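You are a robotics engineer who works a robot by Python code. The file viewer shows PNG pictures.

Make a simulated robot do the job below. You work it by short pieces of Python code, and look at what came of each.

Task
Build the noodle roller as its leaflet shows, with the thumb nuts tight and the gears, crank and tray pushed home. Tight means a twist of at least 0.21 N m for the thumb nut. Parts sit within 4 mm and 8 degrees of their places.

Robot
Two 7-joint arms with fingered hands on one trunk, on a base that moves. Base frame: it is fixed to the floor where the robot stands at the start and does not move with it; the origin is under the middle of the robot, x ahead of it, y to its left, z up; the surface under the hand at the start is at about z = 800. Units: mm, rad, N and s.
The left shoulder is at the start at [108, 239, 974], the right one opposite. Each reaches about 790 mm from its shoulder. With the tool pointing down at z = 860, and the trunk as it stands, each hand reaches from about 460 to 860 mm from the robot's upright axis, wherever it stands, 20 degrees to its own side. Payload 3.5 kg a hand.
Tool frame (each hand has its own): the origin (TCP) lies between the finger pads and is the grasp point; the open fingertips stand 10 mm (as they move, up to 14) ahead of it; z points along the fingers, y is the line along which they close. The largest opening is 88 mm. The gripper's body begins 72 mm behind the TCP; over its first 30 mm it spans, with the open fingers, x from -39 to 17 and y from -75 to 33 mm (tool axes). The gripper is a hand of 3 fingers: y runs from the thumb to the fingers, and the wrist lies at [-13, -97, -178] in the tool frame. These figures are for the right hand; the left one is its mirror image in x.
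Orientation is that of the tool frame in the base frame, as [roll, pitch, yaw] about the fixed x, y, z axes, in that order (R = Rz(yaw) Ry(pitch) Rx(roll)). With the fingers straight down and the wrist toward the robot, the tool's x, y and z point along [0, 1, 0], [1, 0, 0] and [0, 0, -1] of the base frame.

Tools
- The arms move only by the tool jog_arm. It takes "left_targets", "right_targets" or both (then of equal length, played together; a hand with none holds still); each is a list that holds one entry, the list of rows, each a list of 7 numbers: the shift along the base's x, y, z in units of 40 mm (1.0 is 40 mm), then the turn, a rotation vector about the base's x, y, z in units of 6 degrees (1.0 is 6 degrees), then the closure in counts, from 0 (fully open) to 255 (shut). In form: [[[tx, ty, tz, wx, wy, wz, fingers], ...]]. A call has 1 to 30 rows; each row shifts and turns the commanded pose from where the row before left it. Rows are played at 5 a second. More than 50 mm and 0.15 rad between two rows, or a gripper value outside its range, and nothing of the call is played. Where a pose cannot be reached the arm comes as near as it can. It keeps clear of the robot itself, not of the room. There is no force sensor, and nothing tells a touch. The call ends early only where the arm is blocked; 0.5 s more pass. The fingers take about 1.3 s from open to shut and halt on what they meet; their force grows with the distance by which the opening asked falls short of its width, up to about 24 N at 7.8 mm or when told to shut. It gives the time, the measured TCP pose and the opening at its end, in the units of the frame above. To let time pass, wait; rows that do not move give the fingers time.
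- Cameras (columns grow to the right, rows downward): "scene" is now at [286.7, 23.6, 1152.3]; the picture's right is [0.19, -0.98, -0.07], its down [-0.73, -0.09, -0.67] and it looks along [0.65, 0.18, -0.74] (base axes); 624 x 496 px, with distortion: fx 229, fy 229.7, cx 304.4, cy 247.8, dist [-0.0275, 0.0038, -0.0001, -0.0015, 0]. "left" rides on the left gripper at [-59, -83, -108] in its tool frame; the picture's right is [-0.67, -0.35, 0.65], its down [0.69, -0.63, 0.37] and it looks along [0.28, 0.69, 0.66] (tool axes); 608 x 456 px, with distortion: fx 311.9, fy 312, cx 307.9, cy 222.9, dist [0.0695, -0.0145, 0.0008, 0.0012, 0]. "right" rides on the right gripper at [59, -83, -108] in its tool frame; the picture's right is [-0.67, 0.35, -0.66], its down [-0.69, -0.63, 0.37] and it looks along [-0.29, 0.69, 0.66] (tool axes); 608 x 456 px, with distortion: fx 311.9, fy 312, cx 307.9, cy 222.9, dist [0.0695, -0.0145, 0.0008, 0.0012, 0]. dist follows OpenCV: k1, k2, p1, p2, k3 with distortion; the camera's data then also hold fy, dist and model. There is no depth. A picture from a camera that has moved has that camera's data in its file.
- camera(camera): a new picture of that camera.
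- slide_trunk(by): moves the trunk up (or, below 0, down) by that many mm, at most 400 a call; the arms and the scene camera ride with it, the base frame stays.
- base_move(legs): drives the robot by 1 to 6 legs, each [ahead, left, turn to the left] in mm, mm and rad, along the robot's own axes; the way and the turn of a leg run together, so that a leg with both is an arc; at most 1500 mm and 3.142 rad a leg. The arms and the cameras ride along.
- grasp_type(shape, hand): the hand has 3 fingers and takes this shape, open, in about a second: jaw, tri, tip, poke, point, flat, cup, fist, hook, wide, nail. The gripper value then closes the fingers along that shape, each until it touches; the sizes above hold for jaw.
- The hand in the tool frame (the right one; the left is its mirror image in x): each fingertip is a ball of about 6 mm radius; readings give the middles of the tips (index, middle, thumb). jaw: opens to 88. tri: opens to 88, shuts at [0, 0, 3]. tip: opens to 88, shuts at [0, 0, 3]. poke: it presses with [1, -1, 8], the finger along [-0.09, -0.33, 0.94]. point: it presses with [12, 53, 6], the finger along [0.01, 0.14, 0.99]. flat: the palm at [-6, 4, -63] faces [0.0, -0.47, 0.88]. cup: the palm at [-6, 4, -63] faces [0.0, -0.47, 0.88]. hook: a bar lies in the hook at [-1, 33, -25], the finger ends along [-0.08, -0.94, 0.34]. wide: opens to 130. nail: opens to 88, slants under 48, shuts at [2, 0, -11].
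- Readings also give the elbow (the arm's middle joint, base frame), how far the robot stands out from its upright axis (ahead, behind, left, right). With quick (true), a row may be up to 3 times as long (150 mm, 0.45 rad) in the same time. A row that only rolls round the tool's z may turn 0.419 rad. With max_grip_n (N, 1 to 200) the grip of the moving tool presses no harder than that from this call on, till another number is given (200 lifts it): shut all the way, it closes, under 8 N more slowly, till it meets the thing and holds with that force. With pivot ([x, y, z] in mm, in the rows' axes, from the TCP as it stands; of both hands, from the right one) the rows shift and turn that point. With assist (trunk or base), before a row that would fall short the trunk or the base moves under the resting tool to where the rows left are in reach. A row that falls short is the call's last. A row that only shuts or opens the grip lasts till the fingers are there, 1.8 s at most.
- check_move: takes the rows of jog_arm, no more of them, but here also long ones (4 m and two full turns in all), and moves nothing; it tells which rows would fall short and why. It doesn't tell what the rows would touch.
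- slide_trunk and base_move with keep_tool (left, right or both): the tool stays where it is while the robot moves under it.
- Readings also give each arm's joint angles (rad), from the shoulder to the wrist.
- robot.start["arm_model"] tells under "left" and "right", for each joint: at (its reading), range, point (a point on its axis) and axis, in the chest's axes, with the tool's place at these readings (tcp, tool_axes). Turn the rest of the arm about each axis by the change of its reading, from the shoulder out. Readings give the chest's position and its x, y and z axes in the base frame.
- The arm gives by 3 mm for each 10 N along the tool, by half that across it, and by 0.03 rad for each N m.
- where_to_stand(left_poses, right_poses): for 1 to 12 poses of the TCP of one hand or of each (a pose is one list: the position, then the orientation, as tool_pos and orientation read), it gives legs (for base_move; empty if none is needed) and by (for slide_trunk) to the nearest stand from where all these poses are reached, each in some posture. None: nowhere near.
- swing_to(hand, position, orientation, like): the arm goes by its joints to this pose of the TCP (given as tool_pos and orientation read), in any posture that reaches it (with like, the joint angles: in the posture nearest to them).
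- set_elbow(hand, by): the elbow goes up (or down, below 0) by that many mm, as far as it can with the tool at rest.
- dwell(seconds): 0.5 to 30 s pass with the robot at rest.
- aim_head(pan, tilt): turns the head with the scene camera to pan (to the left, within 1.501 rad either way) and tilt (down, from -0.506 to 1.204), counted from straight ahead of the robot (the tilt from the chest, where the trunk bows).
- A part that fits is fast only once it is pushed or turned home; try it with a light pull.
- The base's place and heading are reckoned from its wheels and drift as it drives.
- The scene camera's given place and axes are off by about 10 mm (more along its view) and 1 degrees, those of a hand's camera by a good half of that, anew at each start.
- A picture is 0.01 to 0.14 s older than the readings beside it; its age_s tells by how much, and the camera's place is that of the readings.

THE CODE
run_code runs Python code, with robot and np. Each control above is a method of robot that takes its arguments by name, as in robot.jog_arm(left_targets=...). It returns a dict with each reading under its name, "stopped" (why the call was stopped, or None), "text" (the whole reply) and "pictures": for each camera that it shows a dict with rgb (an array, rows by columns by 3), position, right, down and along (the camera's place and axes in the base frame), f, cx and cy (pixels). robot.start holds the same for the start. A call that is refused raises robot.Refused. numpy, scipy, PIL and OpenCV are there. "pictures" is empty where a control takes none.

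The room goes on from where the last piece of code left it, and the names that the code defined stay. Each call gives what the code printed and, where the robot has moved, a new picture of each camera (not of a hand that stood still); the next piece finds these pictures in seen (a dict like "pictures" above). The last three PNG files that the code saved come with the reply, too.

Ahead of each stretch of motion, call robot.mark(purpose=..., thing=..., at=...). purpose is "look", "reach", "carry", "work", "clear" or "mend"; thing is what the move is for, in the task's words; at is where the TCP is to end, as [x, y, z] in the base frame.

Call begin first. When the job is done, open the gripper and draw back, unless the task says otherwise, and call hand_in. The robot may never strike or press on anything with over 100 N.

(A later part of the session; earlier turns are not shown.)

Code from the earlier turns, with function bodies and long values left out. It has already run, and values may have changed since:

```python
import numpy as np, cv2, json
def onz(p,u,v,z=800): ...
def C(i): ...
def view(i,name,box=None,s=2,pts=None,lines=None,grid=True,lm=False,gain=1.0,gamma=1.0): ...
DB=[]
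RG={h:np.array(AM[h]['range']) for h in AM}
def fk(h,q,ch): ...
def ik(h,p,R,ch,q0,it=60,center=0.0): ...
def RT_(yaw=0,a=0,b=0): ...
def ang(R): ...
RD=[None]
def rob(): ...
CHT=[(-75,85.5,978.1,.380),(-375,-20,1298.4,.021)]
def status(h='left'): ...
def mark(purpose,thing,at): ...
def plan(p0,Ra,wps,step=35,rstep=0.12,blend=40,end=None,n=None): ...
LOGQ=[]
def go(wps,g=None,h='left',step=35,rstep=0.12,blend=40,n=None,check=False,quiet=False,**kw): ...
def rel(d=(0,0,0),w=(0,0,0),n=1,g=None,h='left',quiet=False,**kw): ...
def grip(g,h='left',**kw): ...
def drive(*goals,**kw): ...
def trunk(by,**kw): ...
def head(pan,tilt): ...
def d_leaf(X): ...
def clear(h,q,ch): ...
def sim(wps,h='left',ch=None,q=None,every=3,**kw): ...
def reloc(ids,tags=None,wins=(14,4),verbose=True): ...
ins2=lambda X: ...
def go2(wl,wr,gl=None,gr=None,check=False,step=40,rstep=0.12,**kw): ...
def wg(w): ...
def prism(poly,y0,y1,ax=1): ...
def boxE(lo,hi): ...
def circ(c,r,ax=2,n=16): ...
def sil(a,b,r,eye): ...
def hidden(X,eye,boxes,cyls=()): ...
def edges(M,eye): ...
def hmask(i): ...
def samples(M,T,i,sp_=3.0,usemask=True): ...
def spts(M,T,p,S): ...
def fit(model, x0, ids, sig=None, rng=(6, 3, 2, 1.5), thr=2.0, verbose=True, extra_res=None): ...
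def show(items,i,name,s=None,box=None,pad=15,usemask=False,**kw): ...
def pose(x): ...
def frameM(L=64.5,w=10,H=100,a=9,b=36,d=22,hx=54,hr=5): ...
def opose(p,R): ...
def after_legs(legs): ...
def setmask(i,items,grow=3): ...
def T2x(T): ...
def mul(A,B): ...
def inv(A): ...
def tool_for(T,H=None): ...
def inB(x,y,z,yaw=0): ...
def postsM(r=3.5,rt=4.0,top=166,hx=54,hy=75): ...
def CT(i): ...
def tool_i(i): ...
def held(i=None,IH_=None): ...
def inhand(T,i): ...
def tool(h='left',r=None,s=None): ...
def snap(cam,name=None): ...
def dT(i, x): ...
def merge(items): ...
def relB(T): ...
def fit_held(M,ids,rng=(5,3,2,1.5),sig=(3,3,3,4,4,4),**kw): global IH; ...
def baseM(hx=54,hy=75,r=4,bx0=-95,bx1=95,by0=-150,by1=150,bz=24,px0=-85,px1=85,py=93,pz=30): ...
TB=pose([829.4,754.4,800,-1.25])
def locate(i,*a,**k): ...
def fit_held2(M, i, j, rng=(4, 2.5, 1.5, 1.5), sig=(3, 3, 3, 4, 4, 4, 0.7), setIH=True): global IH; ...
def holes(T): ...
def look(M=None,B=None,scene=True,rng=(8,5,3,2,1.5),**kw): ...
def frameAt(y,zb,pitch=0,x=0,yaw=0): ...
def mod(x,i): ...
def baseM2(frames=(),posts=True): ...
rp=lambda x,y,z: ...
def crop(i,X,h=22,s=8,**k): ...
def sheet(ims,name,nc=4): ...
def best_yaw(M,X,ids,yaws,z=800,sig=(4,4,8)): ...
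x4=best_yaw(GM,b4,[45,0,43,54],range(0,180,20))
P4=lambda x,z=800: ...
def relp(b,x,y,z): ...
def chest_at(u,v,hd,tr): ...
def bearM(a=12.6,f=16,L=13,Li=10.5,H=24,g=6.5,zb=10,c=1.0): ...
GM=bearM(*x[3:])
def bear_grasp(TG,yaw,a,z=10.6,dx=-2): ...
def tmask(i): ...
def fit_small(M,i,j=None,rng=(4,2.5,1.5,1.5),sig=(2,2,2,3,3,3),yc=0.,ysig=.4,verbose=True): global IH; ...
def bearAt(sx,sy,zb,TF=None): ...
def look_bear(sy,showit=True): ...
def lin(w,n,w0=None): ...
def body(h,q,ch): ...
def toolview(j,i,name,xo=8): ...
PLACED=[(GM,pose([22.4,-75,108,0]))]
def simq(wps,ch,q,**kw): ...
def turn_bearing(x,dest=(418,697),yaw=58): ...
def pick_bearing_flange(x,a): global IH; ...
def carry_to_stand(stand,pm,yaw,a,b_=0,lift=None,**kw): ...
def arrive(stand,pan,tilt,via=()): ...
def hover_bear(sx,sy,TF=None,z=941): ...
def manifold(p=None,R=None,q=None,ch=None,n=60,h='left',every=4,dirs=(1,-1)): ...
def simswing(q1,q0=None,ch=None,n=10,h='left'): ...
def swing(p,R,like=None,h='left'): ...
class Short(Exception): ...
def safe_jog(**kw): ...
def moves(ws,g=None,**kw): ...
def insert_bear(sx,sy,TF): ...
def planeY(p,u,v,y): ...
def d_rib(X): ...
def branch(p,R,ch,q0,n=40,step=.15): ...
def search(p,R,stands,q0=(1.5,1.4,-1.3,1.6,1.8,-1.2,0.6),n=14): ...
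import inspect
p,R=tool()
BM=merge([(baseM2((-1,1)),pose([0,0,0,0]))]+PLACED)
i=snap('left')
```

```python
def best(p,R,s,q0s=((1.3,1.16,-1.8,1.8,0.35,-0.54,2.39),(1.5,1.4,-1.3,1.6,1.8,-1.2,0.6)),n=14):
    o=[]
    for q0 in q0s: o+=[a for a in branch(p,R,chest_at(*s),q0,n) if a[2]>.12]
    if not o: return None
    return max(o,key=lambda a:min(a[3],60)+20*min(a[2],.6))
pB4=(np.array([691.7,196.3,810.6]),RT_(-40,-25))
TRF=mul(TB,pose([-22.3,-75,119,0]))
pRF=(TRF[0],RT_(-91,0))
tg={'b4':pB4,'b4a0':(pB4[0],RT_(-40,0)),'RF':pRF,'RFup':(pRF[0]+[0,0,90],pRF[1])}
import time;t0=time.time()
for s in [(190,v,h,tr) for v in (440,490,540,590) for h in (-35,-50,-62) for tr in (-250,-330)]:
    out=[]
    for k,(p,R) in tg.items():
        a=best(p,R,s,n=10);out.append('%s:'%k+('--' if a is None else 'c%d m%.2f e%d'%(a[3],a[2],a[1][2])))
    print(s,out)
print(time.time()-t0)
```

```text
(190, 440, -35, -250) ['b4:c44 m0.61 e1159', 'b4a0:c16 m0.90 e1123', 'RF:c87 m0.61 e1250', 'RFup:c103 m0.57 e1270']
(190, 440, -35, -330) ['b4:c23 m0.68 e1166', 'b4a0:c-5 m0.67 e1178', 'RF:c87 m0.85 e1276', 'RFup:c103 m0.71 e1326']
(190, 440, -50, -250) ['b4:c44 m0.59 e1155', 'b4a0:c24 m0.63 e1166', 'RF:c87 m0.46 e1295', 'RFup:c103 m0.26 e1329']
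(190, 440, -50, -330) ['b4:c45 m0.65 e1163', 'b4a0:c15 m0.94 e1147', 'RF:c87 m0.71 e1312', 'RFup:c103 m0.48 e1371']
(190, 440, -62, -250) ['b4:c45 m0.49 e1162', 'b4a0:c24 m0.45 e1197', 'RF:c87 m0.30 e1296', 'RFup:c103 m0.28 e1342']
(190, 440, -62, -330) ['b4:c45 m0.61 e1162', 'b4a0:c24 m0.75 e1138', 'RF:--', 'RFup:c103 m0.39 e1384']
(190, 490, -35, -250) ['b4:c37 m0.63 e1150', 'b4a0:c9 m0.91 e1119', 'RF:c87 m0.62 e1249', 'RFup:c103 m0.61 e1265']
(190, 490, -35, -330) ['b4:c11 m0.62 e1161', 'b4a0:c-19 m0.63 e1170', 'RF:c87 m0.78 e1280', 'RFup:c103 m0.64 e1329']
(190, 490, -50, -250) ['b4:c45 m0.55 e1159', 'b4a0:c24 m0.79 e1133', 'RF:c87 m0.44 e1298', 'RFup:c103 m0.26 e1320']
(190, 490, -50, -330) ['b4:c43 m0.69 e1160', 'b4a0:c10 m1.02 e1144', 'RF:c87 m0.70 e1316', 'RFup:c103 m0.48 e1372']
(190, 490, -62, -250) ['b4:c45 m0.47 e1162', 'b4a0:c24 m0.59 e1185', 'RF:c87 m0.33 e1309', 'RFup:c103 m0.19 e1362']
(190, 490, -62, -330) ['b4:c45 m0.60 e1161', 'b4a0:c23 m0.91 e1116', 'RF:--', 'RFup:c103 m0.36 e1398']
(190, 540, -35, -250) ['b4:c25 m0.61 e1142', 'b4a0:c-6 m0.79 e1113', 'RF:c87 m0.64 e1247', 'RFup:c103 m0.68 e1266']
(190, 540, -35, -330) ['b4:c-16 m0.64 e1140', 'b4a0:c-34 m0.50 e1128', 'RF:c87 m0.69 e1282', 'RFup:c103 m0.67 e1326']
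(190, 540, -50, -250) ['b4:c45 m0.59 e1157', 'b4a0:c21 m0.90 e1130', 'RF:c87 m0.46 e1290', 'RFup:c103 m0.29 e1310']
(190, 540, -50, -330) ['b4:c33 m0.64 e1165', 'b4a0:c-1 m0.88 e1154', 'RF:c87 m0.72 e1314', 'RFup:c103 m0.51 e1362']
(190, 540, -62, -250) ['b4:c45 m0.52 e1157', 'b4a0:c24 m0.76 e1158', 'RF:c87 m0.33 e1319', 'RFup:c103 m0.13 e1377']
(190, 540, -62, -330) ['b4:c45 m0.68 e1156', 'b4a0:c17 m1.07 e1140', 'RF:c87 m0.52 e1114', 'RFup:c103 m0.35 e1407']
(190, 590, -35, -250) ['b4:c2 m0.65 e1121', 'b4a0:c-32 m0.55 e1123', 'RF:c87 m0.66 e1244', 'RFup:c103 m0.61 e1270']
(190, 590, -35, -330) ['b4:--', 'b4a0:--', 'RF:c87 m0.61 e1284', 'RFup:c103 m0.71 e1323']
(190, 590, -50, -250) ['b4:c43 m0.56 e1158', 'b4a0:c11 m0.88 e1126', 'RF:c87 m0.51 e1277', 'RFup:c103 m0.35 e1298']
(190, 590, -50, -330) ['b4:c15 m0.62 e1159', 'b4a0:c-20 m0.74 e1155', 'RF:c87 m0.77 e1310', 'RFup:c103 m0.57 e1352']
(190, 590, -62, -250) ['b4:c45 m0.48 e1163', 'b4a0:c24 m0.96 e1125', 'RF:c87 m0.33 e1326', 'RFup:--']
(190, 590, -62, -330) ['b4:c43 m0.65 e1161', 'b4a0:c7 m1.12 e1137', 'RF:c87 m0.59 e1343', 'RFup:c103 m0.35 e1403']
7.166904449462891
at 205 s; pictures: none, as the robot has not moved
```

```python
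q=np.array(RD[0]['left_joint angles'])
print(RD[0]['text'])
b=rob();p,R=tool()
for S in [(180,490,-46,-280),(180,490,-46,-250),(175,470,-44,-270)]:
    ch1=chest_at(b[0],b[1],b[2],S[3]);q1,e=ik('left',p+[0,0,-169-S[3]],R,ch1,q,it=60)
    ch=chest_at(*S);print(S,e,fk('left',q1,ch)[0],ang(fk('left',q1,ch)[1]),clear('left',q1,ch))
    w=pB4
    q2=sim([(w[0]+[20,25,150],RT_(-48,-22)),(w[0]+[0,0,30],w[1]),w],ch=ch,q=q1)
    q3=simq([(w[0]+[10,10,130],RT_(-45,-20)),(pRF[0]+[0,-100,110],RT_(-85,0)),(pRF[0]+[0,0,70],pRF[1]),pRF],ch,q2)
```

```text
time_s: 205.4
left_tool_pos: [619.6, 974.3, 1003.3]
left_orientation: [3.13, -0.005, 0.173]
left_width: 41.1
left_shape: jaw
left_fingertips: [[-4.4, 27.4, 4.7], [8.9, 27.0, 4.0], [0.2, -28.5, 1.8]]
left_joint angles: [1.169, 1.415, -0.581, 1.278, 2.728, -1.939, -0.478]
left_elbow: [336.2, 1101.1, 1101.2]
right_tool_pos: [273.6, -16.6, 1023.2]
right_orientation: [-3.111, 0.105, 0.213]
right_width: 87.8
right_shape: jaw
right_fingertips: [[5.2, 49.2, 1.5], [-9.3, 49.9, 2.7], [-0.3, -50.8, 1.4]]
right_joint angles: [1.452, 2.571, -1.37, 2.101, -2.208, 1.578, -2.368]
right_elbow: [-16.4, 156.1, 1224.6]
left joints allow a turn about the tool's z of: [0.175, -2.793]
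trunk travel left (down, up): [-169.0, 285.0]
robot x, y, heading: [60.7, 620.0, -0.071]
stands out: [578.0, 259.0, 565.0, 685.0]
chest position: [98.6, 615.1, 1089.0]
chest axes: [[0.9746, -0.0627, -0.2152], [0.0643, 0.9979, 0.0002], [0.2147, -0.014, 0.9766]]
head pan, tilt: [0.45, 0.55]
(180, 490, -46, -280) 0.00023659356191799036 [ 832.45  380.47 1113.89] [-122.09    0.17   -0.68] {'leaf': 91, 'wall': 40, 'sill': 138, 'table': 347, 'guard': 255, 'rib': 174}
0 [ 827.  374. 1107.] e 0.0 [ 1.13  1.24 -0.57  1.13  2.61 -1.96 -0.44] elb [ 692.  647. 1201.] {'leaf': 81, 'wall': 46, 'sill': 135, 'table': 340, 'guard': 250, 'rib': 162}
3 [ 796.  332. 1067.] e 0.0 [ 0.92  1.17 -0.4   1.37  2.29 -1.66 -0.12] elb [ 685.  657. 1154.] {'leaf': 47, 'wall': 89, 'sill': 127, 'table': 297, 'guard': 222, 'rib': 139}
6 [ 764.  290. 1027.] e 0.0 [ 0.81  1.1  -0.4   1.57  1.95 -1.39  0.27] elb [ 677.  658. 1120.] {'leaf': 22, 'wall': 139, 'sill': 133, 'table': 258, 'guard': 201, 'rib': 106}
9 [732. 249. 987.] e 0.0 [ 0.78  1.02 -0.51  1.7   1.57 -1.22  0.79] elb [ 671.  646. 1097.] {'leaf': 4, 'wall': 191, 'sill': 156, 'table': 215, 'guard': 192, 'rib': 84}
12 [706. 214. 927.] e 0.0 [ 0.74  0.88 -0.61  1.71  1.2  -1.17  1.21] elb [ 655.  623. 1058.] {'leaf': -29, 'wall': 215, 'sill': 184, 'table': 153, 'guard': 179, 'rib': 48}
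15 [692. 196. 828.] e 0.0 [ 0.63  0.68 -0.65  1.54  0.89 -0.97  1.24] elb [ 616.  606. 1003.] {'leaf': -45, 'wall': 230, 'sill': 229, 'table': 52, 'guard': 155, 'rib': 8}
16 [692. 196. 811.] e 0.0 [ 0.62  0.66 -0.66  1.49  0.86 -0.92  1.21] elb [611. 604. 997.] {'leaf': -46, 'wall': 230, 'sill': 233, 'table': 35, 'guard': 154, 'rib': 4}
  err 0.0 margins [0.85 1.02 1.89 0.6  0.49 1.01 1.73] {'leaf': -45, 'wall': 115, 'sill': 87, 'table': 52, 'guard': 70, 'rib': 9} end [-0.23  1.04  0.62  1.45  2.24 -1.83 -0.65] elb [ 542.  844. 1066.]
(180, 490, -46, -250) 0.06410568718341202 [ 832.4   380.48 1083.86] [-122.09    0.17   -0.68] {'leaf': 60, 'wall': 40, 'sill': 116, 'table': 317, 'guard': 231, 'rib': 152}
0 [ 827.  374. 1078.] e 0.0 [ 1.12  1.28 -0.56  1.18  2.63 -1.95 -0.43] elb [ 696.  651. 1171.] {'leaf': 52, 'wall': 46, 'sill': 116, 'table': 312, 'guard': 226, 'rib': 149}
3 [ 796.  332. 1046.] e 0.0 [ 0.93  1.21 -0.39  1.42  2.32 -1.66 -0.09] elb [ 691.  659. 1129.] {'leaf': 21, 'wall': 90, 'sill': 117, 'table': 272, 'guard': 202, 'rib': 109}
6 [ 764.  290. 1014.] e 0.0 [ 0.84  1.15 -0.39  1.61  1.99 -1.4   0.31] elb [ 685.  660. 1101.] {'leaf': 0, 'wall': 139, 'sill': 129, 'table': 244, 'guard': 186, 'rib': 95}
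9 [732. 249. 982.] e 0.0 [ 0.83  1.09 -0.51  1.75  1.62 -1.25  0.85] elb [ 682.  647. 1084.] {'leaf': -12, 'wall': 191, 'sill': 156, 'table': 210, 'guard': 183, 'rib': 83}
12 [706. 214. 927.] e 0.0 [ 0.81  0.96 -0.62  1.79  1.26 -1.21  1.29] elb [ 671.  624. 1049.] {'leaf': -38, 'wall': 215, 'sill': 184, 'table': 152, 'guard': 175, 'rib': 56}
15 [692. 196. 828.] e 0.0 [ 0.68  0.77 -0.67  1.65  0.93 -1.05  1.35] elb [636. 610. 989.] {'leaf': -46, 'wall': 230, 'sill': 229, 'table': 52, 'guard': 153, 'rib': 17}
16 [692. 196. 811.] e 0.0 [ 0.66  0.74 -0.67  1.61  0.9  -1.    1.32] elb [631. 609. 982.] {'leaf': -45, 'wall': 230, 'sill': 233, 'table': 35, 'guard': 150, 'rib': 13}
  err 0.0 margins [0.83 0.93 1.78 0.55 0.42 0.95 1.65] {'leaf': -47, 'wall': 115, 'sill': 87, 'table': 52, 'guard': 56, 'rib': 17} end [-0.27  1.08  0.7   1.5   2.31 -1.88 -0.58] elb [ 546.  849. 1050.]
(175, 470, -44, -270) 0.00014585326750145294 [ 830.88  383.3  1103.89] [-120.09    0.17   -0.68] {'leaf': 80, 'wall': 44, 'sill': 131, 'table': 337, 'guard': 251, 'rib': 164}
0 [ 826.  376. 1098.] e 0.0 [ 1.13  1.25 -0.57  1.15  2.62 -1.96 -0.44] elb [ 682.  646. 1191.] {'leaf': 71, 'wall': 50, 'sill': 129, 'table': 331, 'guard': 244, 'rib': 153}
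3 [ 794.  334. 1060.] e 0.0 [ 0.92  1.18 -0.4   1.39  2.31 -1.66 -0.11] elb [ 676.  655. 1145.] {'leaf': 37, 'wall': 93, 'sill': 124, 'table': 288, 'guard': 216, 'rib': 129}
6 [ 763.  291. 1022.] e 0.0 [ 0.82  1.11 -0.4   1.58  1.98 -1.4   0.28] elb [ 669.  656. 1113.] {'leaf': 12, 'wall': 142, 'sill': 133, 'table': 253, 'guard': 196, 'rib': 98}
9 [731. 248. 984.] e 0.0 [ 0.79  1.04 -0.51  1.72  1.6  -1.23  0.79] elb [ 664.  644. 1091.] {'leaf': -6, 'wall': 191, 'sill': 156, 'table': 212, 'guard': 189, 'rib': 77}
12 [706. 214. 925.] e 0.0 [ 0.75  0.9  -0.61  1.74  1.24 -1.17  1.2 ] elb [ 649.  622. 1053.] {'leaf': -36, 'wall': 216, 'sill': 185, 'table': 150, 'guard': 176, 'rib': 41}
15 [692. 196. 827.] e 0.0 [ 0.64  0.72 -0.65  1.59  0.93 -0.99  1.23] elb [613. 606. 998.] {'leaf': -45, 'wall': 230, 'sill': 229, 'table': 52, 'guard': 154, 'rib': 4}
16 [692. 196. 811.] e 0.0 [ 0.62  0.69 -0.66  1.54  0.9  -0.94  1.2 ] elb [608. 604. 992.] {'leaf': -46, 'wall': 230, 'sill': 233, 'table': 35, 'guard': 152, 'rib': 0}
  err 0.0 margins [0.91 1.03 1.9  0.6  0.44 0.96 1.74] {'leaf': -45, 'wall': 115, 'sill': 87, 'table': 52, 'guard': 66, 'rib': 4} end [-0.18  1.08  0.6   1.39  2.29 -1.88 -0.66] elb [ 540.  830. 1064.]
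at 205 s; pictures: none, as the robot has not moved
```

```python
def simswing(q0,q1,ch,n=10,pr=False):
    cl={};P=[]
    for f in np.linspace(0,1,n+1):
        q=q0+(q1-q0)*f;c=clear('left',q,ch);t,R,Pp,_=fk('left',q,ch);P.append(t)
        if pr: print('  ',t.round(),ang(R).round(),Pp[3].round(),c)
        for k,v in c.items(): cl[k]=min(cl.get(k,999),v)
    return cl
def withelbow(p,R,ch,z,q0s=((1.3,1.16,-1.8,1.8,0.35,-0.54,2.39),(1.5,1.4,-1.3,1.6,1.8,-1.2,0.6)),out=True):
    o=[]
    for q0 in q0s: o+=branch(p,R,ch,q0,24,.08)
    o=[a for a in o if a[2]>.15]
    if out: o=[a for a in o if a[0][2]>-2.1] or o
    return min(o,key=lambda a:abs(a[1][2]-z))
S4=(180,490,-46,-280);ch=chest_at(*S4)
ch1=chest_at(b[0],b[1],b[2],S4[3]);q1,e=ik('left',p+[0,0,111],R,ch1,q,it=60)
for z in (1190,1220,1250):
    w=pB4;a=withelbow(w[0]+[5,5,110],w[1],ch,z);print(z,a)
    print(simswing(q1,a[0],ch,pr=(z==1220)))
    q2=simq([w],ch,a[0])
    q3=simq([(w[0]+[10,10,130],RT_(-45,-20)),(pRF[0]+[0,-100,110],RT_(-85,0)),(pRF[0]+[0,0,70],pRF[1]),pRF],ch,q2)
```

```text
1190 (array([ 1.3 ,  1.11, -1.5 ,  1.75,  0.97, -0.69,  1.82]), array([ 693.13,  593.76, 1189.4 ]), np.float64(0.7665118164666578), 22)
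{'leaf': 22, 'wall': 40, 'sill': 79, 'table': 145, 'guard': 255, 'rib': 70}
  err 0.0 margins [1.73 1.29 1.12 0.79 1.92 2.16 1.21] {'leaf': -5, 'wall': 225, 'sill': 199, 'table': 35, 'guard': 215, 'rib': 45} end [ 0.96  0.89 -1.27  1.5   0.76 -0.64  1.68] elb [ 667.  586. 1086.]
  err 50.3 margins [0.77 0.36 0.02 0.57 0.03 1.66 1.35] {'leaf': 2, 'wall': 88, 'sill': 63, 'table': 52, 'guard': 217, 'rib': 48} end [ 2.19  2.08 -2.55  1.46  2.83 -1.02 -1.49] elb [ 588.  827. 1273.]
1220 (array([ 1.45,  1.1 , -1.71,  1.75,  0.89, -0.59,  1.95]), array([ 692.96,  579.79, 1217.63]), np.float64(0.7668628795242689), 22)
   [ 832.  380. 1114.] [-122.    0.   -1.] [ 692.  645. 1214.] {'leaf': 91, 'wall': 40, 'sill': 138, 'table': 347, 'guard': 255, 'rib': 174}
   [ 829.  366. 1088.] [-107.   -5.    7.] [ 693.  638. 1213.] {'leaf': 91, 'wall': 56, 'sill': 116, 'table': 319, 'guard': 256, 'rib': 170}
   [ 827.  349. 1063.] [-92.  -5.  14.] [ 693.  631. 1213.] {'leaf': 90, 'wall': 75, 'sill': 97, 'table': 291, 'guard': 257, 'rib': 167}
   [ 825.  331. 1039.] [-79.  -3.  17.] [ 694.  624. 1212.] {'leaf': 91, 'wall': 96, 'sill': 84, 'table': 266, 'guard': 258, 'rib': 164}
   [ 823.  312. 1016.] [-67.   0.  16.] [ 694.  617. 1212.] {'leaf': 91, 'wall': 109, 'sill': 77, 'table': 245, 'guard': 259, 'rib': 162}
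   [819. 291. 996.] [-57.   2.  12.] [ 694.  610. 1213.] {'leaf': 91, 'wall': 114, 'sill': 79, 'table': 226, 'guard': 260, 'rib': 161}
   [811. 268. 979.] [-49.   1.   8.] [ 694.  603. 1213.] {'leaf': 91, 'wall': 123, 'sill': 88, 'table': 210, 'guard': 261, 'rib': 159}
   [795. 246. 963.] [-44.  -3.   3.] [ 694.  597. 1214.] {'leaf': 90, 'wall': 139, 'sill': 104, 'table': 195, 'guard': 262, 'rib': 141}
   [771. 225. 948.] [-41.  -9.  -1.] [ 694.  591. 1215.] {'leaf': 68, 'wall': 161, 'sill': 127, 'table': 180, 'guard': 262, 'rib': 120}
   [738. 209. 934.] [-41. -17.  -2.] [ 693.  585. 1216.] {'leaf': 44, 'wall': 190, 'sill': 157, 'table': 163, 'guard': 263, 'rib': 96}
   [697. 201. 921.] [-40. -25.   0.] [ 693.  580. 1218.] {'leaf': 22, 'wall': 225, 'sill': 195, 'table': 145, 'guard': 263, 'rib': 70}
{'leaf': 22, 'wall': 40, 'sill': 77, 'table': 145, 'guard': 255, 'rib': 70}
  err 0.0 margins [1.61 1.3  0.95 0.79 1.98 2.23 1.09] {'leaf': 4, 'wall': 225, 'sill': 199, 'table': 35, 'guard': 224, 'rib': 45} end [ 1.01  0.9  -1.35  1.5   0.73 -0.6   1.75] elb [ 671.  581. 1096.]
  err 50.3 margins [0.77 0.36 0.02 0.57 0.03 1.66 1.29] {'leaf': 11, 'wall': 88, 'sill': 63, 'table': 52, 'guard': 225, 'rib': 48} end [ 2.19  2.08 -2.55  1.46  2.83 -1.02 -1.49] elb [ 588.  827. 1273.]
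1250 (array([ 1.62,  1.07, -1.95,  1.74,  0.75, -0.49,  2.16]), array([ 688.68,  560.17, 1248.07]), np.float64(0.6192196595757078), 22)
{'leaf': 22, 'wall': 40, 'sill': 75, 'table': 145, 'guard': 255, 'rib': 70}
  err 0.0 margins [1.48 1.31 0.77 0.79 2.07 2.28 0.95] {'leaf': 12, 'wall': 225, 'sill': 199, 'table': 35, 'guard': 230, 'rib': 45} end [ 1.05  0.91 -1.43  1.51  0.7  -0.58  1.82] elb [ 674.  576. 1106.]
  err 50.3 margins [0.77 0.36 0.02 0.56 0.03 1.66 1.24] {'leaf': 18, 'wall': 88, 'sill': 63, 'table': 52, 'guard': 232, 'rib': 48} end [ 2.19  2.08 -2.55  1.46  2.83 -1.02 -1.49] elb [ 588.  827. 1273.]
at 205 s; pictures: none, as the robot has not moved
```

```python
w=bear_grasp(P4(x4),-40,-10,z=11.8);print(w[0],ang(w[1]))
for S in [(180,490,-46,-280),(185,450,-50,-300),(185,450,-50,-260),(185,500,-55,-290)]:
    ch=chest_at(*S);ch1=chest_at(b[0],b[1],b[2],S[3]);q1,e=ik('left',p+[0,0,-169-S[3]],R,ch1,q,it=60)
    print(S)
    for z in (1200,1230):
        a=withelbow(w[0]+[25,0,45],w[1],ch,z);print(' ',z,a)
        print('  ',simswing(q1,a[0],ch))
        q2=simq([(w[0]+[3,0,15],w[1]),w],ch,a[0],step=8)
        q3=simq([(w[0]+[5,0,15],w[1]),(w[0]+[70,10,110],w[1])],ch,q2)
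        wS=(pRF[0]+[0,0,80],RT_(-91,-10));a=withelbow(*wS,ch,1200,q0s=((1.169,1.415,-0.581,1.278,2.6,-1.939,-0.478),));print('  ',a);print('  ',simswing(q3,a[0],ch,pr=False))
```

```text
[690.38 194.74 811.8 ] [-40.25 -10.     0.  ]
(180, 490, -46, -280)
  1200 (array([ 1.48,  0.9 , -1.85,  1.55,  0.92, -0.73,  1.94]), array([ 681.64,  521.87, 1199.64]), np.float64(0.7140117264187058), 39)
   {'leaf': 39, 'wall': 40, 'sill': 81, 'table': 88, 'guard': 255, 'rib': 72}
  err 0.0 margins [1.57 1.22 0.83 0.96 1.94 1.88 1.12] {'leaf': -2, 'wall': 218, 'sill': 209, 'table': 43, 'guard': 232, 'rib': 35} end [ 1.04  0.82 -1.31  1.52  0.82 -0.99  1.72] elb [ 666.  556. 1092.]
  err 0.0 margins [1.82 1.24 1.29 0.95 1.68 1.81 1.32] {'leaf': 3, 'wall': 171, 'sill': 141, 'table': 58, 'guard': 232, 'rib': 45} end [ 1.15  1.   -1.16  1.54  1.18 -1.05  1.42] elb [ 687.  581. 1149.]
Traceback (most recent call last):
  File "code113", line 10, in <module>
    wS=(pRF[0]+[0,0,80],RT_(-91,-10));a=withelbow(*wS,ch,1200,q0s=((1.169,1.415,-0.581,1.278,2.6,-1.939,-0.478),));print('  ',a);print('  ',simswing(q3,a[0],ch,pr=False))
                                        ~~~~~~~~~^^^^^^^^^^^^^^^^^^^^^^^^^^^^^^^^^^^^^^^^^^^^^^^^^^^^^^^^^^^^^^^^^
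  File "code112", line 13, in withelbow
    return min(o,key=lambda a:abs(a[1][2]-z))
ValueError: min() iterable argument is empty
at 205 s; pictures: none, as the robot has not moved
```

```python
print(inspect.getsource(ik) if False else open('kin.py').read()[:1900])
L=[l for l in LOGQ if l[0]=='left'];print(len(L))
def pred(q,ch,w,c):
    p0,Ra,_,_=fk('left',q,ch)
    for pp,RR in plan(p0,Ra,[w],step=20): q,e=ik('left',pp,RR,ch,q,center=c)
    return q
for a,b_ in list(zip(L[:-1],L[1:]))[-32:]:
    if np.linalg.norm(a[2][0]-b_[2][0])>8: continue
    qa,qb=np.array(a[1]),np.array(b_[1]);ch=b_[2];w_=fk('left',qb,ch)[:2]
    print('d',(w_[0]-fk('left',qa,ch)[0]).round(),'q3 %.2f'%qa[2],'real %.2f'%qb[2],'c0 %.2f'%pred(qa,ch,w_,0)[2],'c.05 %.2f'%pred(qa,ch,w_,.05)[2],qb)
```

```text
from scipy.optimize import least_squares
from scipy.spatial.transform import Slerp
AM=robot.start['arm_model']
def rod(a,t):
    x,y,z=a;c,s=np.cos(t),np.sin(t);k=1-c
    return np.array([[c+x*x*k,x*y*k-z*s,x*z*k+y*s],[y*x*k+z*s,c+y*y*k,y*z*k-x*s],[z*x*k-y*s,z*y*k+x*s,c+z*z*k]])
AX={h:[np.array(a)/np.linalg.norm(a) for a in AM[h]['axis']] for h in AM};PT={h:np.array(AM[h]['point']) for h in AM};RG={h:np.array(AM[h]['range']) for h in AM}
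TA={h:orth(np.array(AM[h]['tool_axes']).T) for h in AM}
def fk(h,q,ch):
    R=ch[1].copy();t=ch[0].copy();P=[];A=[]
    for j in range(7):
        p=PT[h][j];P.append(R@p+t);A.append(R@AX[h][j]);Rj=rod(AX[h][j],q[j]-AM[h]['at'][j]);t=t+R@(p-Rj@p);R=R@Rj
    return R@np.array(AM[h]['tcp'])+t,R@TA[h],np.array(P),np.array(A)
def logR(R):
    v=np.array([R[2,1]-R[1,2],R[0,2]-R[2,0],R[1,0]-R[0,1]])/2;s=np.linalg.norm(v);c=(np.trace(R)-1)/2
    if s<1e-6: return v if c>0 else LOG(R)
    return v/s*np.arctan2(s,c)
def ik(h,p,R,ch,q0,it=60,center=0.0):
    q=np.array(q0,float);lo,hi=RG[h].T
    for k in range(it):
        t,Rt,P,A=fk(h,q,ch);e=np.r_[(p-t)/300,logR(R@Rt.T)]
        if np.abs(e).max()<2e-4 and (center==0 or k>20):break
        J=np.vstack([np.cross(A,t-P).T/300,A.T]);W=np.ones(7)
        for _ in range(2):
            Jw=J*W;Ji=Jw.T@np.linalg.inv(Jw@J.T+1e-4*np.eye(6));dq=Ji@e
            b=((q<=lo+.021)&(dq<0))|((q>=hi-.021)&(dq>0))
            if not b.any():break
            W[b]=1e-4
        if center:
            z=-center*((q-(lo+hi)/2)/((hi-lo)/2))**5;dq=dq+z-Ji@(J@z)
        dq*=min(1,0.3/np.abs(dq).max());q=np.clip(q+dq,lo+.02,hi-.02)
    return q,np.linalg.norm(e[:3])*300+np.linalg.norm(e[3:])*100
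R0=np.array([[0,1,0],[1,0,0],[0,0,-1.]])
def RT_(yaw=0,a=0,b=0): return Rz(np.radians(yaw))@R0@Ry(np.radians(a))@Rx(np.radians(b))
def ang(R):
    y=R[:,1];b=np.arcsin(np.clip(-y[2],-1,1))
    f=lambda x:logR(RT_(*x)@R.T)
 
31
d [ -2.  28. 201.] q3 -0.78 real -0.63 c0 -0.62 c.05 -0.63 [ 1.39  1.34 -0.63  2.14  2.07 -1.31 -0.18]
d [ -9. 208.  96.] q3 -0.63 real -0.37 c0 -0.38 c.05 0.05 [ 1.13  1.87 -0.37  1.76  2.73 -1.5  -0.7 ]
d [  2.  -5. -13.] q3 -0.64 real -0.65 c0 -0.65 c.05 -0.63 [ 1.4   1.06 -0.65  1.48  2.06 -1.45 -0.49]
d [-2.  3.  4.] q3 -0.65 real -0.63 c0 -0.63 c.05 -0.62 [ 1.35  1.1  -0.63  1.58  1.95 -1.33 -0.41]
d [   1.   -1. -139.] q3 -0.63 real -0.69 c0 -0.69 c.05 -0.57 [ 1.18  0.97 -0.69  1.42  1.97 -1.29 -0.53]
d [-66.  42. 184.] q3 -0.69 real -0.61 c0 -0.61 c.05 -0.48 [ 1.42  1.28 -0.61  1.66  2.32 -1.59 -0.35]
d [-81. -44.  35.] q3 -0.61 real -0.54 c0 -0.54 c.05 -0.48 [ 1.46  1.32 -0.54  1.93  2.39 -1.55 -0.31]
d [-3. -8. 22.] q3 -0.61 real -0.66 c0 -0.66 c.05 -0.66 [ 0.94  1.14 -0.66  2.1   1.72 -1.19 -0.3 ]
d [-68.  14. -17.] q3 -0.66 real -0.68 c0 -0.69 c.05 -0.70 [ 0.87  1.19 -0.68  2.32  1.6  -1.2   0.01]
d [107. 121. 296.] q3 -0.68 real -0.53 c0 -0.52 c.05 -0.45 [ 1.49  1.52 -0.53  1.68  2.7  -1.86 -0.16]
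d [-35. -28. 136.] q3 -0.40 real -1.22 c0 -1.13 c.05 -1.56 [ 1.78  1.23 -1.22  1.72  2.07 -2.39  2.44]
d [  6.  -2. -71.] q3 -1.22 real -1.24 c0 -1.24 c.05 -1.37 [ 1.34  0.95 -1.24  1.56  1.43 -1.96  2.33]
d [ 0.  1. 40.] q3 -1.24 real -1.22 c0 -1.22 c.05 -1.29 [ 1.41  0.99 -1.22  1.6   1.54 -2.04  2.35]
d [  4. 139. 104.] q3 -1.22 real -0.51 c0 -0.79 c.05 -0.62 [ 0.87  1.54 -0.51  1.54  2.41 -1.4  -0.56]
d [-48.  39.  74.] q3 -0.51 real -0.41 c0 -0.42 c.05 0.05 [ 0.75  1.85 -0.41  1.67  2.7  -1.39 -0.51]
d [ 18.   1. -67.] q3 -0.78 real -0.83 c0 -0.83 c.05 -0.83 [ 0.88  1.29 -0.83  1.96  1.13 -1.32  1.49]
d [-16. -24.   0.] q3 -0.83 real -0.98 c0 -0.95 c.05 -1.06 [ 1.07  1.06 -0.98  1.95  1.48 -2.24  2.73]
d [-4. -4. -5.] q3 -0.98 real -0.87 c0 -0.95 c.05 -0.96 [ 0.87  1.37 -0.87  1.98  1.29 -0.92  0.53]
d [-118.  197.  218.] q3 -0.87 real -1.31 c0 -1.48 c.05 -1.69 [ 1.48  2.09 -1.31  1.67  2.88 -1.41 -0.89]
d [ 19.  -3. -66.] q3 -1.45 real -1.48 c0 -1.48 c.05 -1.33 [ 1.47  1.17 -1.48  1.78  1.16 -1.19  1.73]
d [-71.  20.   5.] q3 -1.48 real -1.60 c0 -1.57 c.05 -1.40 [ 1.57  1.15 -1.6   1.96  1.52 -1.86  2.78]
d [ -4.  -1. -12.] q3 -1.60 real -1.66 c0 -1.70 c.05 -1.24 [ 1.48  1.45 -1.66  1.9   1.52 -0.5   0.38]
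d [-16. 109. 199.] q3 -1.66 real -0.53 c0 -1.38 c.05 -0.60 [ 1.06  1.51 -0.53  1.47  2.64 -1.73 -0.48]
at 205 s; pictures: none, as the robot has not moved
```

```python
def simq(wps,ch,q,pr=False,h='left',**kw):
    if isinstance(wps,tuple): wps=[wps]
    kw.setdefault('step',15);kw.setdefault('rstep',.06)
    p0,Ra,_,_=fk(h,q,ch);ps=plan(p0,Ra,wps,**kw);lo,hi=RG[h].T;worst=0;mm=np.full(7,9.);cl={}
    for k,(p,R) in enumerate(ps):
        q,e=ik(h,p,R,ch,q);worst=max(worst,e);mm=np.minimum(mm,np.minimum(q-lo,hi-q));c=clear(h,q,ch)
        if pr and k%4==0: print('    ',p.round(),q,fk(h,q,ch)[2][3].round(),c)
        for k,v in c.items(): cl[k]=min(cl.get(k,999),v)
    print('  err %.1f'%worst,'margin %.2f j%d'%(mm.min(),mm.argmin()+1),{k:v for k,v in cl.items() if v<70},'end',q,'elb',fk(h,q,ch)[2][3].round());return q
for S in [(180,490,-46,-280),(185,450,-50,-300),(185,450,-44,-260),(185,500,-55,-290)]:
    ch=chest_at(*S);ch1=chest_at(b[0],b[1],b[2],S[3]);q1,e=ik('left',p+[0,0,-169-S[3]],R,ch1,q,it=60)
    print(S)
    for z in (1180,1210):
        a=withelbow(w[0]+[25,0,45],w[1],ch,z);print(' ',z,a)
        print('  ',simswing(q1,a[0],ch))
        q2=simq([(w[0]+[3,0,15],w[1]),w],ch,a[0],step=8)
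        q3=simq([(w[0]+[5,0,15],w[1]),(w[0]+[70,10,110],w[1])],ch,q2)
        wS=(pRF[0]+[0,0,80],RT_(-91,-10))
        q4=simq([(wS[0]+[-10,-150,10],RT_(-75,-10)),wS],ch,q3)
```

```text
(180, 490, -46, -280)
  1180 (array([ 1.37,  0.92, -1.69,  1.55,  0.94, -0.81,  1.84]), array([ 683.74,  536.5 , 1177.48]), np.float64(0.8806096207777023), 40)
   {'leaf': 40, 'wall': 40, 'sill': 79, 'table': 88, 'guard': 255, 'rib': 72}
  err 0.1 margin 0.88 j3 {'leaf': 26, 'table': 43, 'rib': 35} end [ 1.28  0.84 -1.67  1.52  0.8  -0.84  1.95] elb [ 676.  528. 1143.]
  err 0.0 margin 0.85 j3 {'leaf': 27, 'table': 50, 'rib': 39} end [ 1.51  1.04 -1.72  1.54  1.19 -0.75  1.59] elb [ 690.  556. 1224.]
  err 10.0 margin 0.02 j3 {'leaf': 64} end [ 2.31  2.2  -2.55  1.39  2.84 -1.51 -0.93] elb [ 571.  845. 1250.]
  1210 (array([ 1.54,  0.88, -1.95,  1.55,  0.89, -0.69,  2.01]), array([ 679.03,  512.35, 1212.05]), np.float64(0.617418682113813), 38)
   {'leaf': 38, 'wall': 40, 'sill': 82, 'table': 88, 'guard': 255, 'rib': 72}
  err 0.1 margin 0.62 j3 {'leaf': 23, 'table': 43, 'rib': 35} end [ 1.43  0.81 -1.91  1.52  0.76 -0.74  2.12] elb [ 674.  504. 1174.]
  err 0.0 margin 0.52 j3 {'leaf': 24, 'table': 50, 'rib': 39} end [ 1.72  0.98 -2.05  1.54  1.16 -0.57  1.73] elb [ 680.  530. 1265.]
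  err 10.0 margin 0.02 j3 {'leaf': 64} end [ 2.31  2.2  -2.55  1.39  2.84 -1.51 -0.93] elb [ 571.  845. 1250.]
(185, 450, -50, -300)
  1180 (array([ 1.16,  1.09, -1.57,  1.71,  0.8 , -0.86,  1.9 ]), array([ 698.14,  533.54, 1180.27]), np.float64(0.8046231968699438), 42)
   {'leaf': 42, 'wall': 39, 'sill': 75, 'table': 88, 'guard': 301, 'rib': 72}
  err 0.1 margin 0.80 j4 {'leaf': 32, 'table': 43, 'rib': 35} end [ 1.07  0.99 -1.55  1.67  0.66 -0.89  2.  ] elb [ 689.  525. 1145.]
  err 0.0 margin 0.79 j4 {'leaf': 32, 'table': 50, 'rib': 39} end [ 1.31  1.23 -1.6   1.71  1.03 -0.78  1.67] elb [ 703.  554. 1230.]
  err 0.0 margin 0.02 j3 {'leaf': 64} end [ 2.43  2.4  -2.55  1.23  2.76 -1.76 -0.89] elb [ 569.  802. 1223.]
  1210 (array([ 1.35,  1.07, -1.83,  1.71,  0.73, -0.76,  2.07]), array([ 699.05,  510.14, 1212.59]), np.float64(0.7346281486371977), 42)
   {'leaf': 42, 'wall': 39, 'sill': 75, 'table': 88, 'guard': 304, 'rib': 72}
  err 0.0 margin 0.74 j3 {'leaf': 30, 'table': 43, 'rib': 35} end [ 1.23  0.98 -1.8   1.67  0.6  -0.82  2.18] elb [ 693.  500. 1175.]
  err 0.0 margin 0.64 j3 {'leaf': 31, 'table': 50, 'rib': 39} end [ 1.53  1.2  -1.92  1.71  0.96 -0.64  1.83] elb [ 701.  531. 1266.]
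  err 0.1 margin 0.02 j3 {'leaf': 64} end [ 2.43  2.4  -2.55  1.23  2.76 -1.76 -0.89] elb [ 569.  802. 1223.]
(185, 450, -44, -260)
  1180 (array([ 1.44,  1.03, -1.73,  1.74,  0.91, -0.84,  1.91]), array([ 696.53,  533.78, 1180.17]), np.float64(0.7765054845565162), 42)
   {'leaf': 42, 'wall': 34, 'sill': 71, 'table': 88, 'guard': 255, 'rib': 72}
  err 0.0 margin 0.77 j4 {'leaf': 32, 'table': 43, 'rib': 35} end [ 1.33  0.95 -1.71  1.72  0.77 -0.89  2.03] elb [ 692.  524. 1145.]
  err 0.0 margin 0.77 j4 {'leaf': 33, 'table': 50, 'rib': 39} end [ 1.59  1.15 -1.77  1.71  1.17 -0.76  1.64] elb [ 697.  555. 1228.]
  err 2.1 margin 0.02 j3 {'leaf': 64} end [ 2.48  2.26 -2.55  1.28  2.84 -1.76 -0.83] elb [ 566.  815. 1211.]
  1210 (array([ 1.59,  0.99, -1.94,  1.73,  0.85, -0.75,  2.04]), array([ 693.21,  513.66, 1209.13]), np.float64(0.6235305535226883), 41)
   {'leaf': 41, 'wall': 34, 'sill': 72, 'table': 88, 'guard': 255, 'rib': 72}
  err 0.0 margin 0.63 j3 {'leaf': 29, 'table': 43, 'rib': 35} end [ 1.47  0.92 -1.9   1.72  0.72 -0.81  2.17] elb [ 691.  504. 1171.]
  err 0.0 margin 0.52 j3 {'leaf': 30, 'table': 50, 'rib': 39} end [ 1.78  1.1  -2.04  1.71  1.11 -0.61  1.76] elb [ 689.  533. 1261.]
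  err 2.1 margin 0.02 j3 {'leaf': 64} end [ 2.48  2.26 -2.55  1.28  2.84 -1.76 -0.83] elb [ 566.  815. 1211.]
(185, 500, -55, -290)
  1180 (array([ 1.2 ,  1.1 , -1.56,  1.67,  0.86, -0.89,  1.93]), array([ 705.88,  534.74, 1176.61]), np.float64(0.8425735463399437), 43)
   {'leaf': 43, 'wall': 48, 'sill': 92, 'table': 88, 'guard': 278, 'rib': 72}
  err 0.1 margin 0.84 j4 {'leaf': 34, 'table': 43, 'rib': 35} end [ 1.11  1.   -1.55  1.63  0.72 -0.91  2.03] elb [ 697.  525. 1143.]
  err 0.0 margin 0.83 j4 {'leaf': 35, 'table': 50, 'rib': 39} end [ 1.33  1.24 -1.59  1.68  1.09 -0.82  1.7 ] elb [ 712.  557. 1224.]
  err 0.0 margin 0.02 j5 {'leaf': 64} end [ 2.09  2.39 -2.37  1.39  2.84 -1.57 -0.95] elb [ 579.  832. 1247.]
  1210 (array([ 1.39,  1.08, -1.84,  1.67,  0.8 , -0.78,  2.09]), array([ 703.98,  511.21, 1210.43]), np.float64(0.7222857115364407), 42)
   {'leaf': 42, 'wall': 48, 'sill': 94, 'table': 88, 'guard': 278, 'rib': 72}
  err 0.0 margin 0.73 j3 {'leaf': 31, 'table': 43, 'rib': 35} end [ 1.28  0.99 -1.81  1.63  0.68 -0.83  2.21] elb [ 697.  500. 1174.]
  err 0.0 margin 0.65 j3 {'leaf': 32, 'table': 50, 'rib': 39} end [ 1.56  1.21 -1.92  1.67  1.03 -0.68  1.83] elb [ 707.  535. 1260.]
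  err 0.0 margin 0.02 j5 {'leaf': 64} end [ 2.09  2.39 -2.37  1.39  2.84 -1.57 -0.95] elb [ 579.  832. 1247.]
at 205 s; pictures: none, as the robot has not moved
```

```python
k=snap('right')
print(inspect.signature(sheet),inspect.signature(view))
for i_,d in (DB.items() if isinstance(DB,dict) else enumerate(DB)):
    if d['cam']=='scene':
        rd=d.get('rd') or {}
        print(i_,rd.get('trunk travel left (down, up)'),rd.get('head pan, tilt'),rd.get('robot x, y, heading'),rd.get('stands out'))
view(k,'a.png',(0,0,608,456),1.5)
```

```text
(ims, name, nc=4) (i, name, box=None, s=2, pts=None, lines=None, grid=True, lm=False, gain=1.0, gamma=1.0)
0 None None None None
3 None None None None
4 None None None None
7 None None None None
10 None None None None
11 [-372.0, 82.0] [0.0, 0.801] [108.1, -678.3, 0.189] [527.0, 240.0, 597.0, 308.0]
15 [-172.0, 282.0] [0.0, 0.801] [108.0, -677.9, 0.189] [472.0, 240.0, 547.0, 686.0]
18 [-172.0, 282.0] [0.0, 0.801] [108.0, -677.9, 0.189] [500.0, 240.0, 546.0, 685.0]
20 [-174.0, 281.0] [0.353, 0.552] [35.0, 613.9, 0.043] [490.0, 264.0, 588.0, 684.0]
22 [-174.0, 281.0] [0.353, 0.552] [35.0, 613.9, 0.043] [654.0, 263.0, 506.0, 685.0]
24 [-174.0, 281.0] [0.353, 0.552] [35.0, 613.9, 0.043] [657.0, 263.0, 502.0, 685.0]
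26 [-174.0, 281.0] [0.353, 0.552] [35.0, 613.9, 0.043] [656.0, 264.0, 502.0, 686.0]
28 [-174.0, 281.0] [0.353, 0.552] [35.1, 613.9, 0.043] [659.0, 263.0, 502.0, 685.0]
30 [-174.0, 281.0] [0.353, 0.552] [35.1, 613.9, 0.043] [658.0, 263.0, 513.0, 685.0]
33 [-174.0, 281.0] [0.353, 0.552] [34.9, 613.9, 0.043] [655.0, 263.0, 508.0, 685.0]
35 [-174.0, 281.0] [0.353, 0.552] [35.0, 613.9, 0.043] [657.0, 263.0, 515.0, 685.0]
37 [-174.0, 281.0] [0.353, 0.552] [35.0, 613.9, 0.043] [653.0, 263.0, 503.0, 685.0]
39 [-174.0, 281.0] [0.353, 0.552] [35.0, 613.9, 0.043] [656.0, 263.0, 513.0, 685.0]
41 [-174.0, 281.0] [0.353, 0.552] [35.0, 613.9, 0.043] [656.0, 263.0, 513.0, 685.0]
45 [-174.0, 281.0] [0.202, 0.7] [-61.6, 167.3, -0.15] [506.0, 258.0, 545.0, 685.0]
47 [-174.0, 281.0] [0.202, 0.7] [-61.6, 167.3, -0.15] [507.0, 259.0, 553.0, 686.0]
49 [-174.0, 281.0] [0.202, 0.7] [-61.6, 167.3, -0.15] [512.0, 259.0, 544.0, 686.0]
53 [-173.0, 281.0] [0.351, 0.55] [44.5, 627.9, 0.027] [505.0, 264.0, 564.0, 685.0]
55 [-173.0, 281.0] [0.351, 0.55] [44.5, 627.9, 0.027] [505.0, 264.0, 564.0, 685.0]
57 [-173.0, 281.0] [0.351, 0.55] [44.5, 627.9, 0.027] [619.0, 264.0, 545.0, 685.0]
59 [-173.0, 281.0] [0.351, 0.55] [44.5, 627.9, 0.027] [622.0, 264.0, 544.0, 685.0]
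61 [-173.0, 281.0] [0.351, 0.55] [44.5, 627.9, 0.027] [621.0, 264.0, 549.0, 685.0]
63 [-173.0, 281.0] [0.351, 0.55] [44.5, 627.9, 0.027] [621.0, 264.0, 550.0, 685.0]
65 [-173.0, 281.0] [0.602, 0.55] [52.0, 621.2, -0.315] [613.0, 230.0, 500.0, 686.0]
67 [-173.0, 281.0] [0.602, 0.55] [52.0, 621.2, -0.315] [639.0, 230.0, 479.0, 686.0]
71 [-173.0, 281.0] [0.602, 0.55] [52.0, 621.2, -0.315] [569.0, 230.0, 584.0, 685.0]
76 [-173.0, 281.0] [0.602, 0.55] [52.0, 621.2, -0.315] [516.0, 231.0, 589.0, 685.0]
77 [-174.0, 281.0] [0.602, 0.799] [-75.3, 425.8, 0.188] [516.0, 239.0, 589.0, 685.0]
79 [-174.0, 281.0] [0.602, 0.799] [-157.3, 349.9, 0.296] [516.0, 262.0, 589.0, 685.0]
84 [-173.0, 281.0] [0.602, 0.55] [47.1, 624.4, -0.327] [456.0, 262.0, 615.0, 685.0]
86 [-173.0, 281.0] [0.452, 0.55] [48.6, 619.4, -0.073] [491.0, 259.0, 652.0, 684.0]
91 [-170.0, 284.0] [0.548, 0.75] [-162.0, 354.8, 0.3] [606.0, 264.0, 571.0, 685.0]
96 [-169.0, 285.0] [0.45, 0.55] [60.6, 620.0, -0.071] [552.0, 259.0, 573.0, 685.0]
at 205 s; pictures: a.png
```

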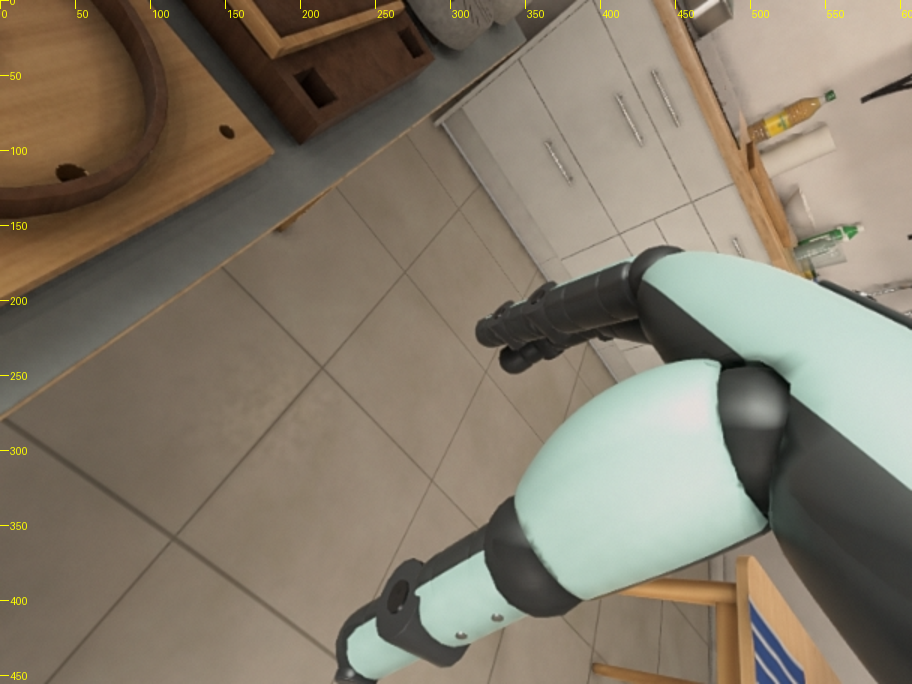

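```python
sheet([view(k,None,(0,0,624,496),1.0) for k in (11,15,79,45)],'a.png',2)
for k in (11,15,79): print(C(k)['position'],C(k)['along'])
```

```text
[  68.08 -707.42 1492.66] [ 0.69 -0.02 -0.72]
[ 159.45 -708.36 1262.03] [ 0.54 -0.02 -0.84]
[  89.51  433.63 1265.48] [ 0.39  0.43 -0.81]
at 205 s; pictures: a.png
```

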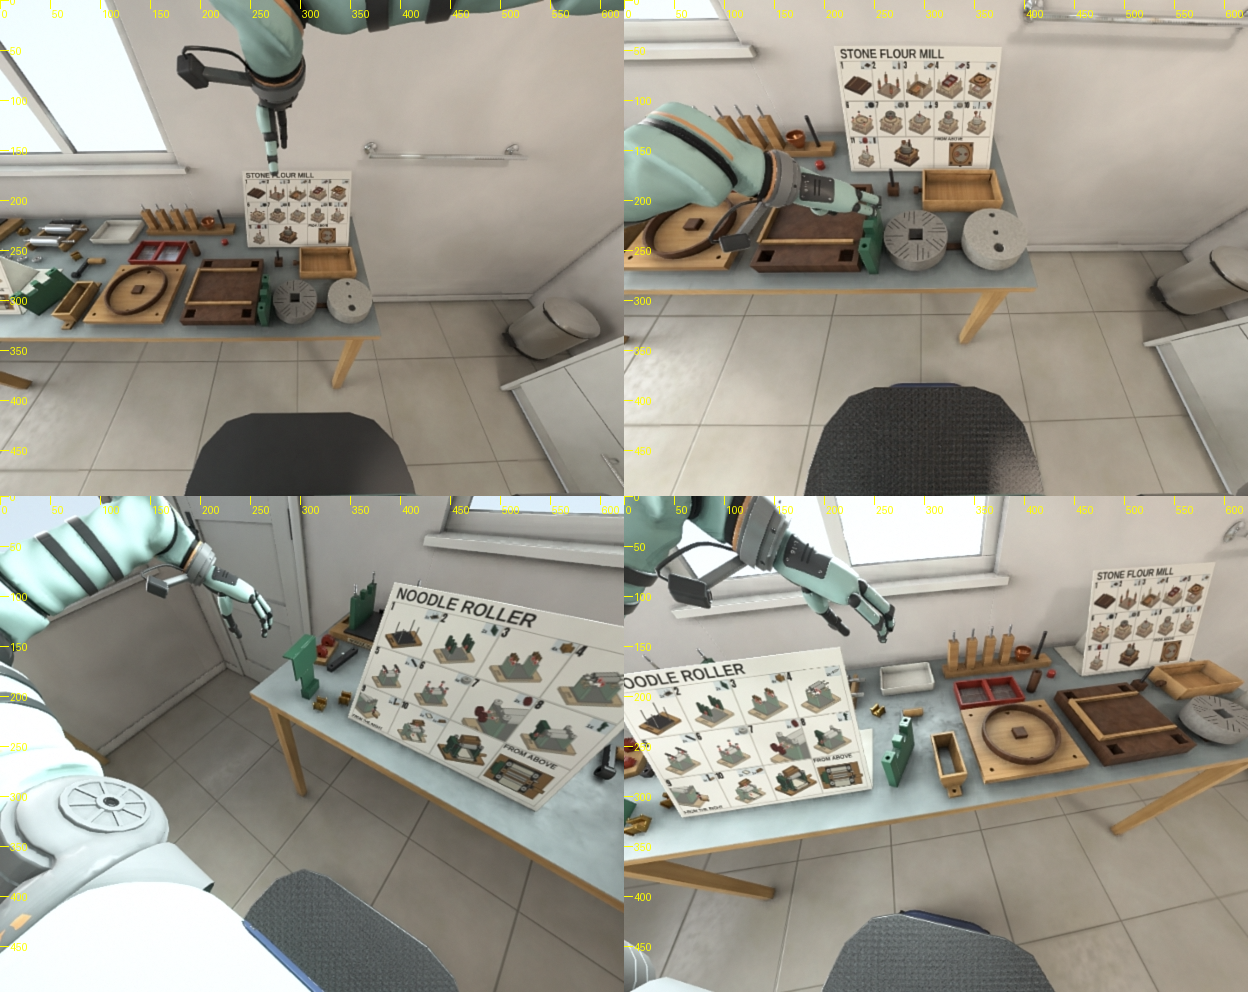

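```python
j=snap('scene');print(j)
sheet([view(k,None,(150,360,450,496),2.0,gamma=.7) for k in (11,15,j,96,65,20)],'a.png',2)
view(79,'b.png',(0,260,480,496),2.0,gamma=.8)
for k in (11,15,j,65,20,79): print(k,C(k)['position'],C(k)['along'])
```

```text
102
11 [  68.08 -707.42 1492.66] [ 0.69 -0.02 -0.72]
15 [ 159.45 -708.36 1262.03] [ 0.54 -0.02 -0.84]
102 [ 393.27  578.42 1280.67] [ 0.72  0.18 -0.67]
65 [ 376.03  545.32 1287.71] [ 0.75  0.12 -0.65]
20 [ 372.83  585.99 1285.1 ] [ 0.72  0.17 -0.67]
79 [  89.51  433.63 1265.48] [ 0.39  0.43 -0.81]
at 205 s; pictures: a.png, b.png
```

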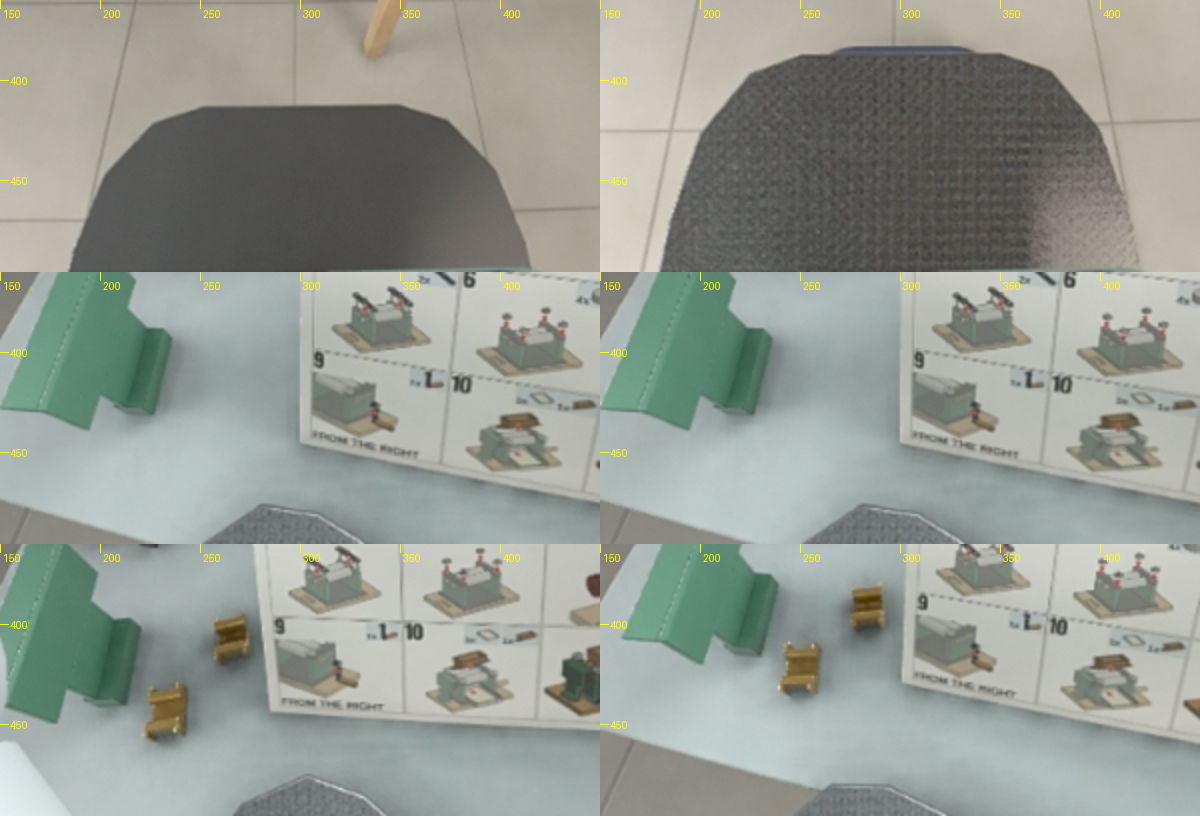

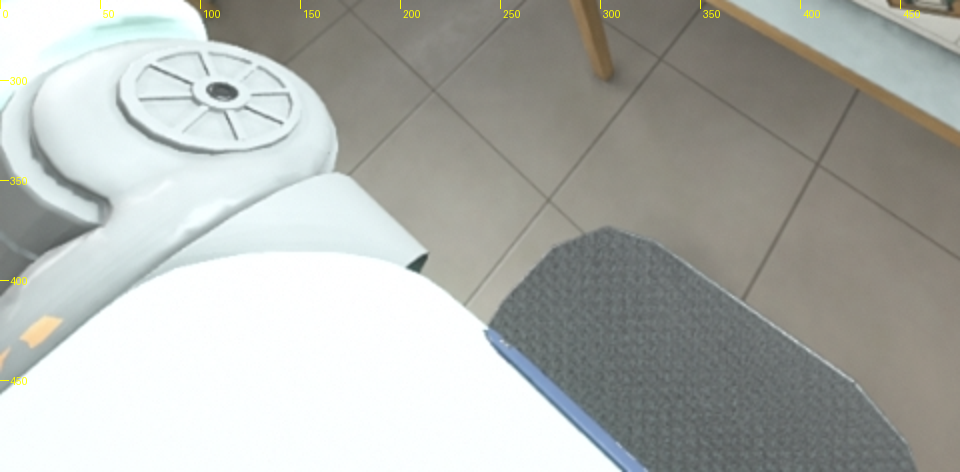

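```python
S4=(182,500,-55)
mark("reach","bearing",w[0])
trunk(120);status()
j=arrive(S4,0.75,0.62);status();print(RD[0]['stands out'])
```

```text
trunk [-289.     -4.28 1213.5     0.08] None
left tcp [ 806.38  828.57 1123.  ] ang [-91.74   0.17  -0.72] w 41.1 q [1.154, 1.18, -0.562, 1.028, 2.623, -2.082, -0.468] elb [ 546.  975. 1215.] rob [188.91 591.97 -15.55] tr [-289.0, 165.0] t 207.4  
robot [193.86 576.17 -22.37] stopped in leg 1: the robot was blocked (the scanner: something stands in the base's way); the commanded pose is now the measured one
  > stopped in leg 1: the robot was blocked (the scanner: something stands in the base's way); the commanded pose is now the measured one
head [0.75, 0.62] None
at [193.86 575.77 -22.32] n 334
left tcp [ 833.81  736.34 1125.1 ] ang [-98.52   0.34  -0.66] w 41.1 q [1.154, 1.183, -0.562, 1.03, 2.625, -2.084, -0.466] elb [ 595.  915. 1216.] rob [193.86 575.77 -22.32] tr [-289.0, 165.0] t 212.2  
[577.0, 249.0, 551.0, 685.0]
at 212 s; pictures: scene, right, left
```

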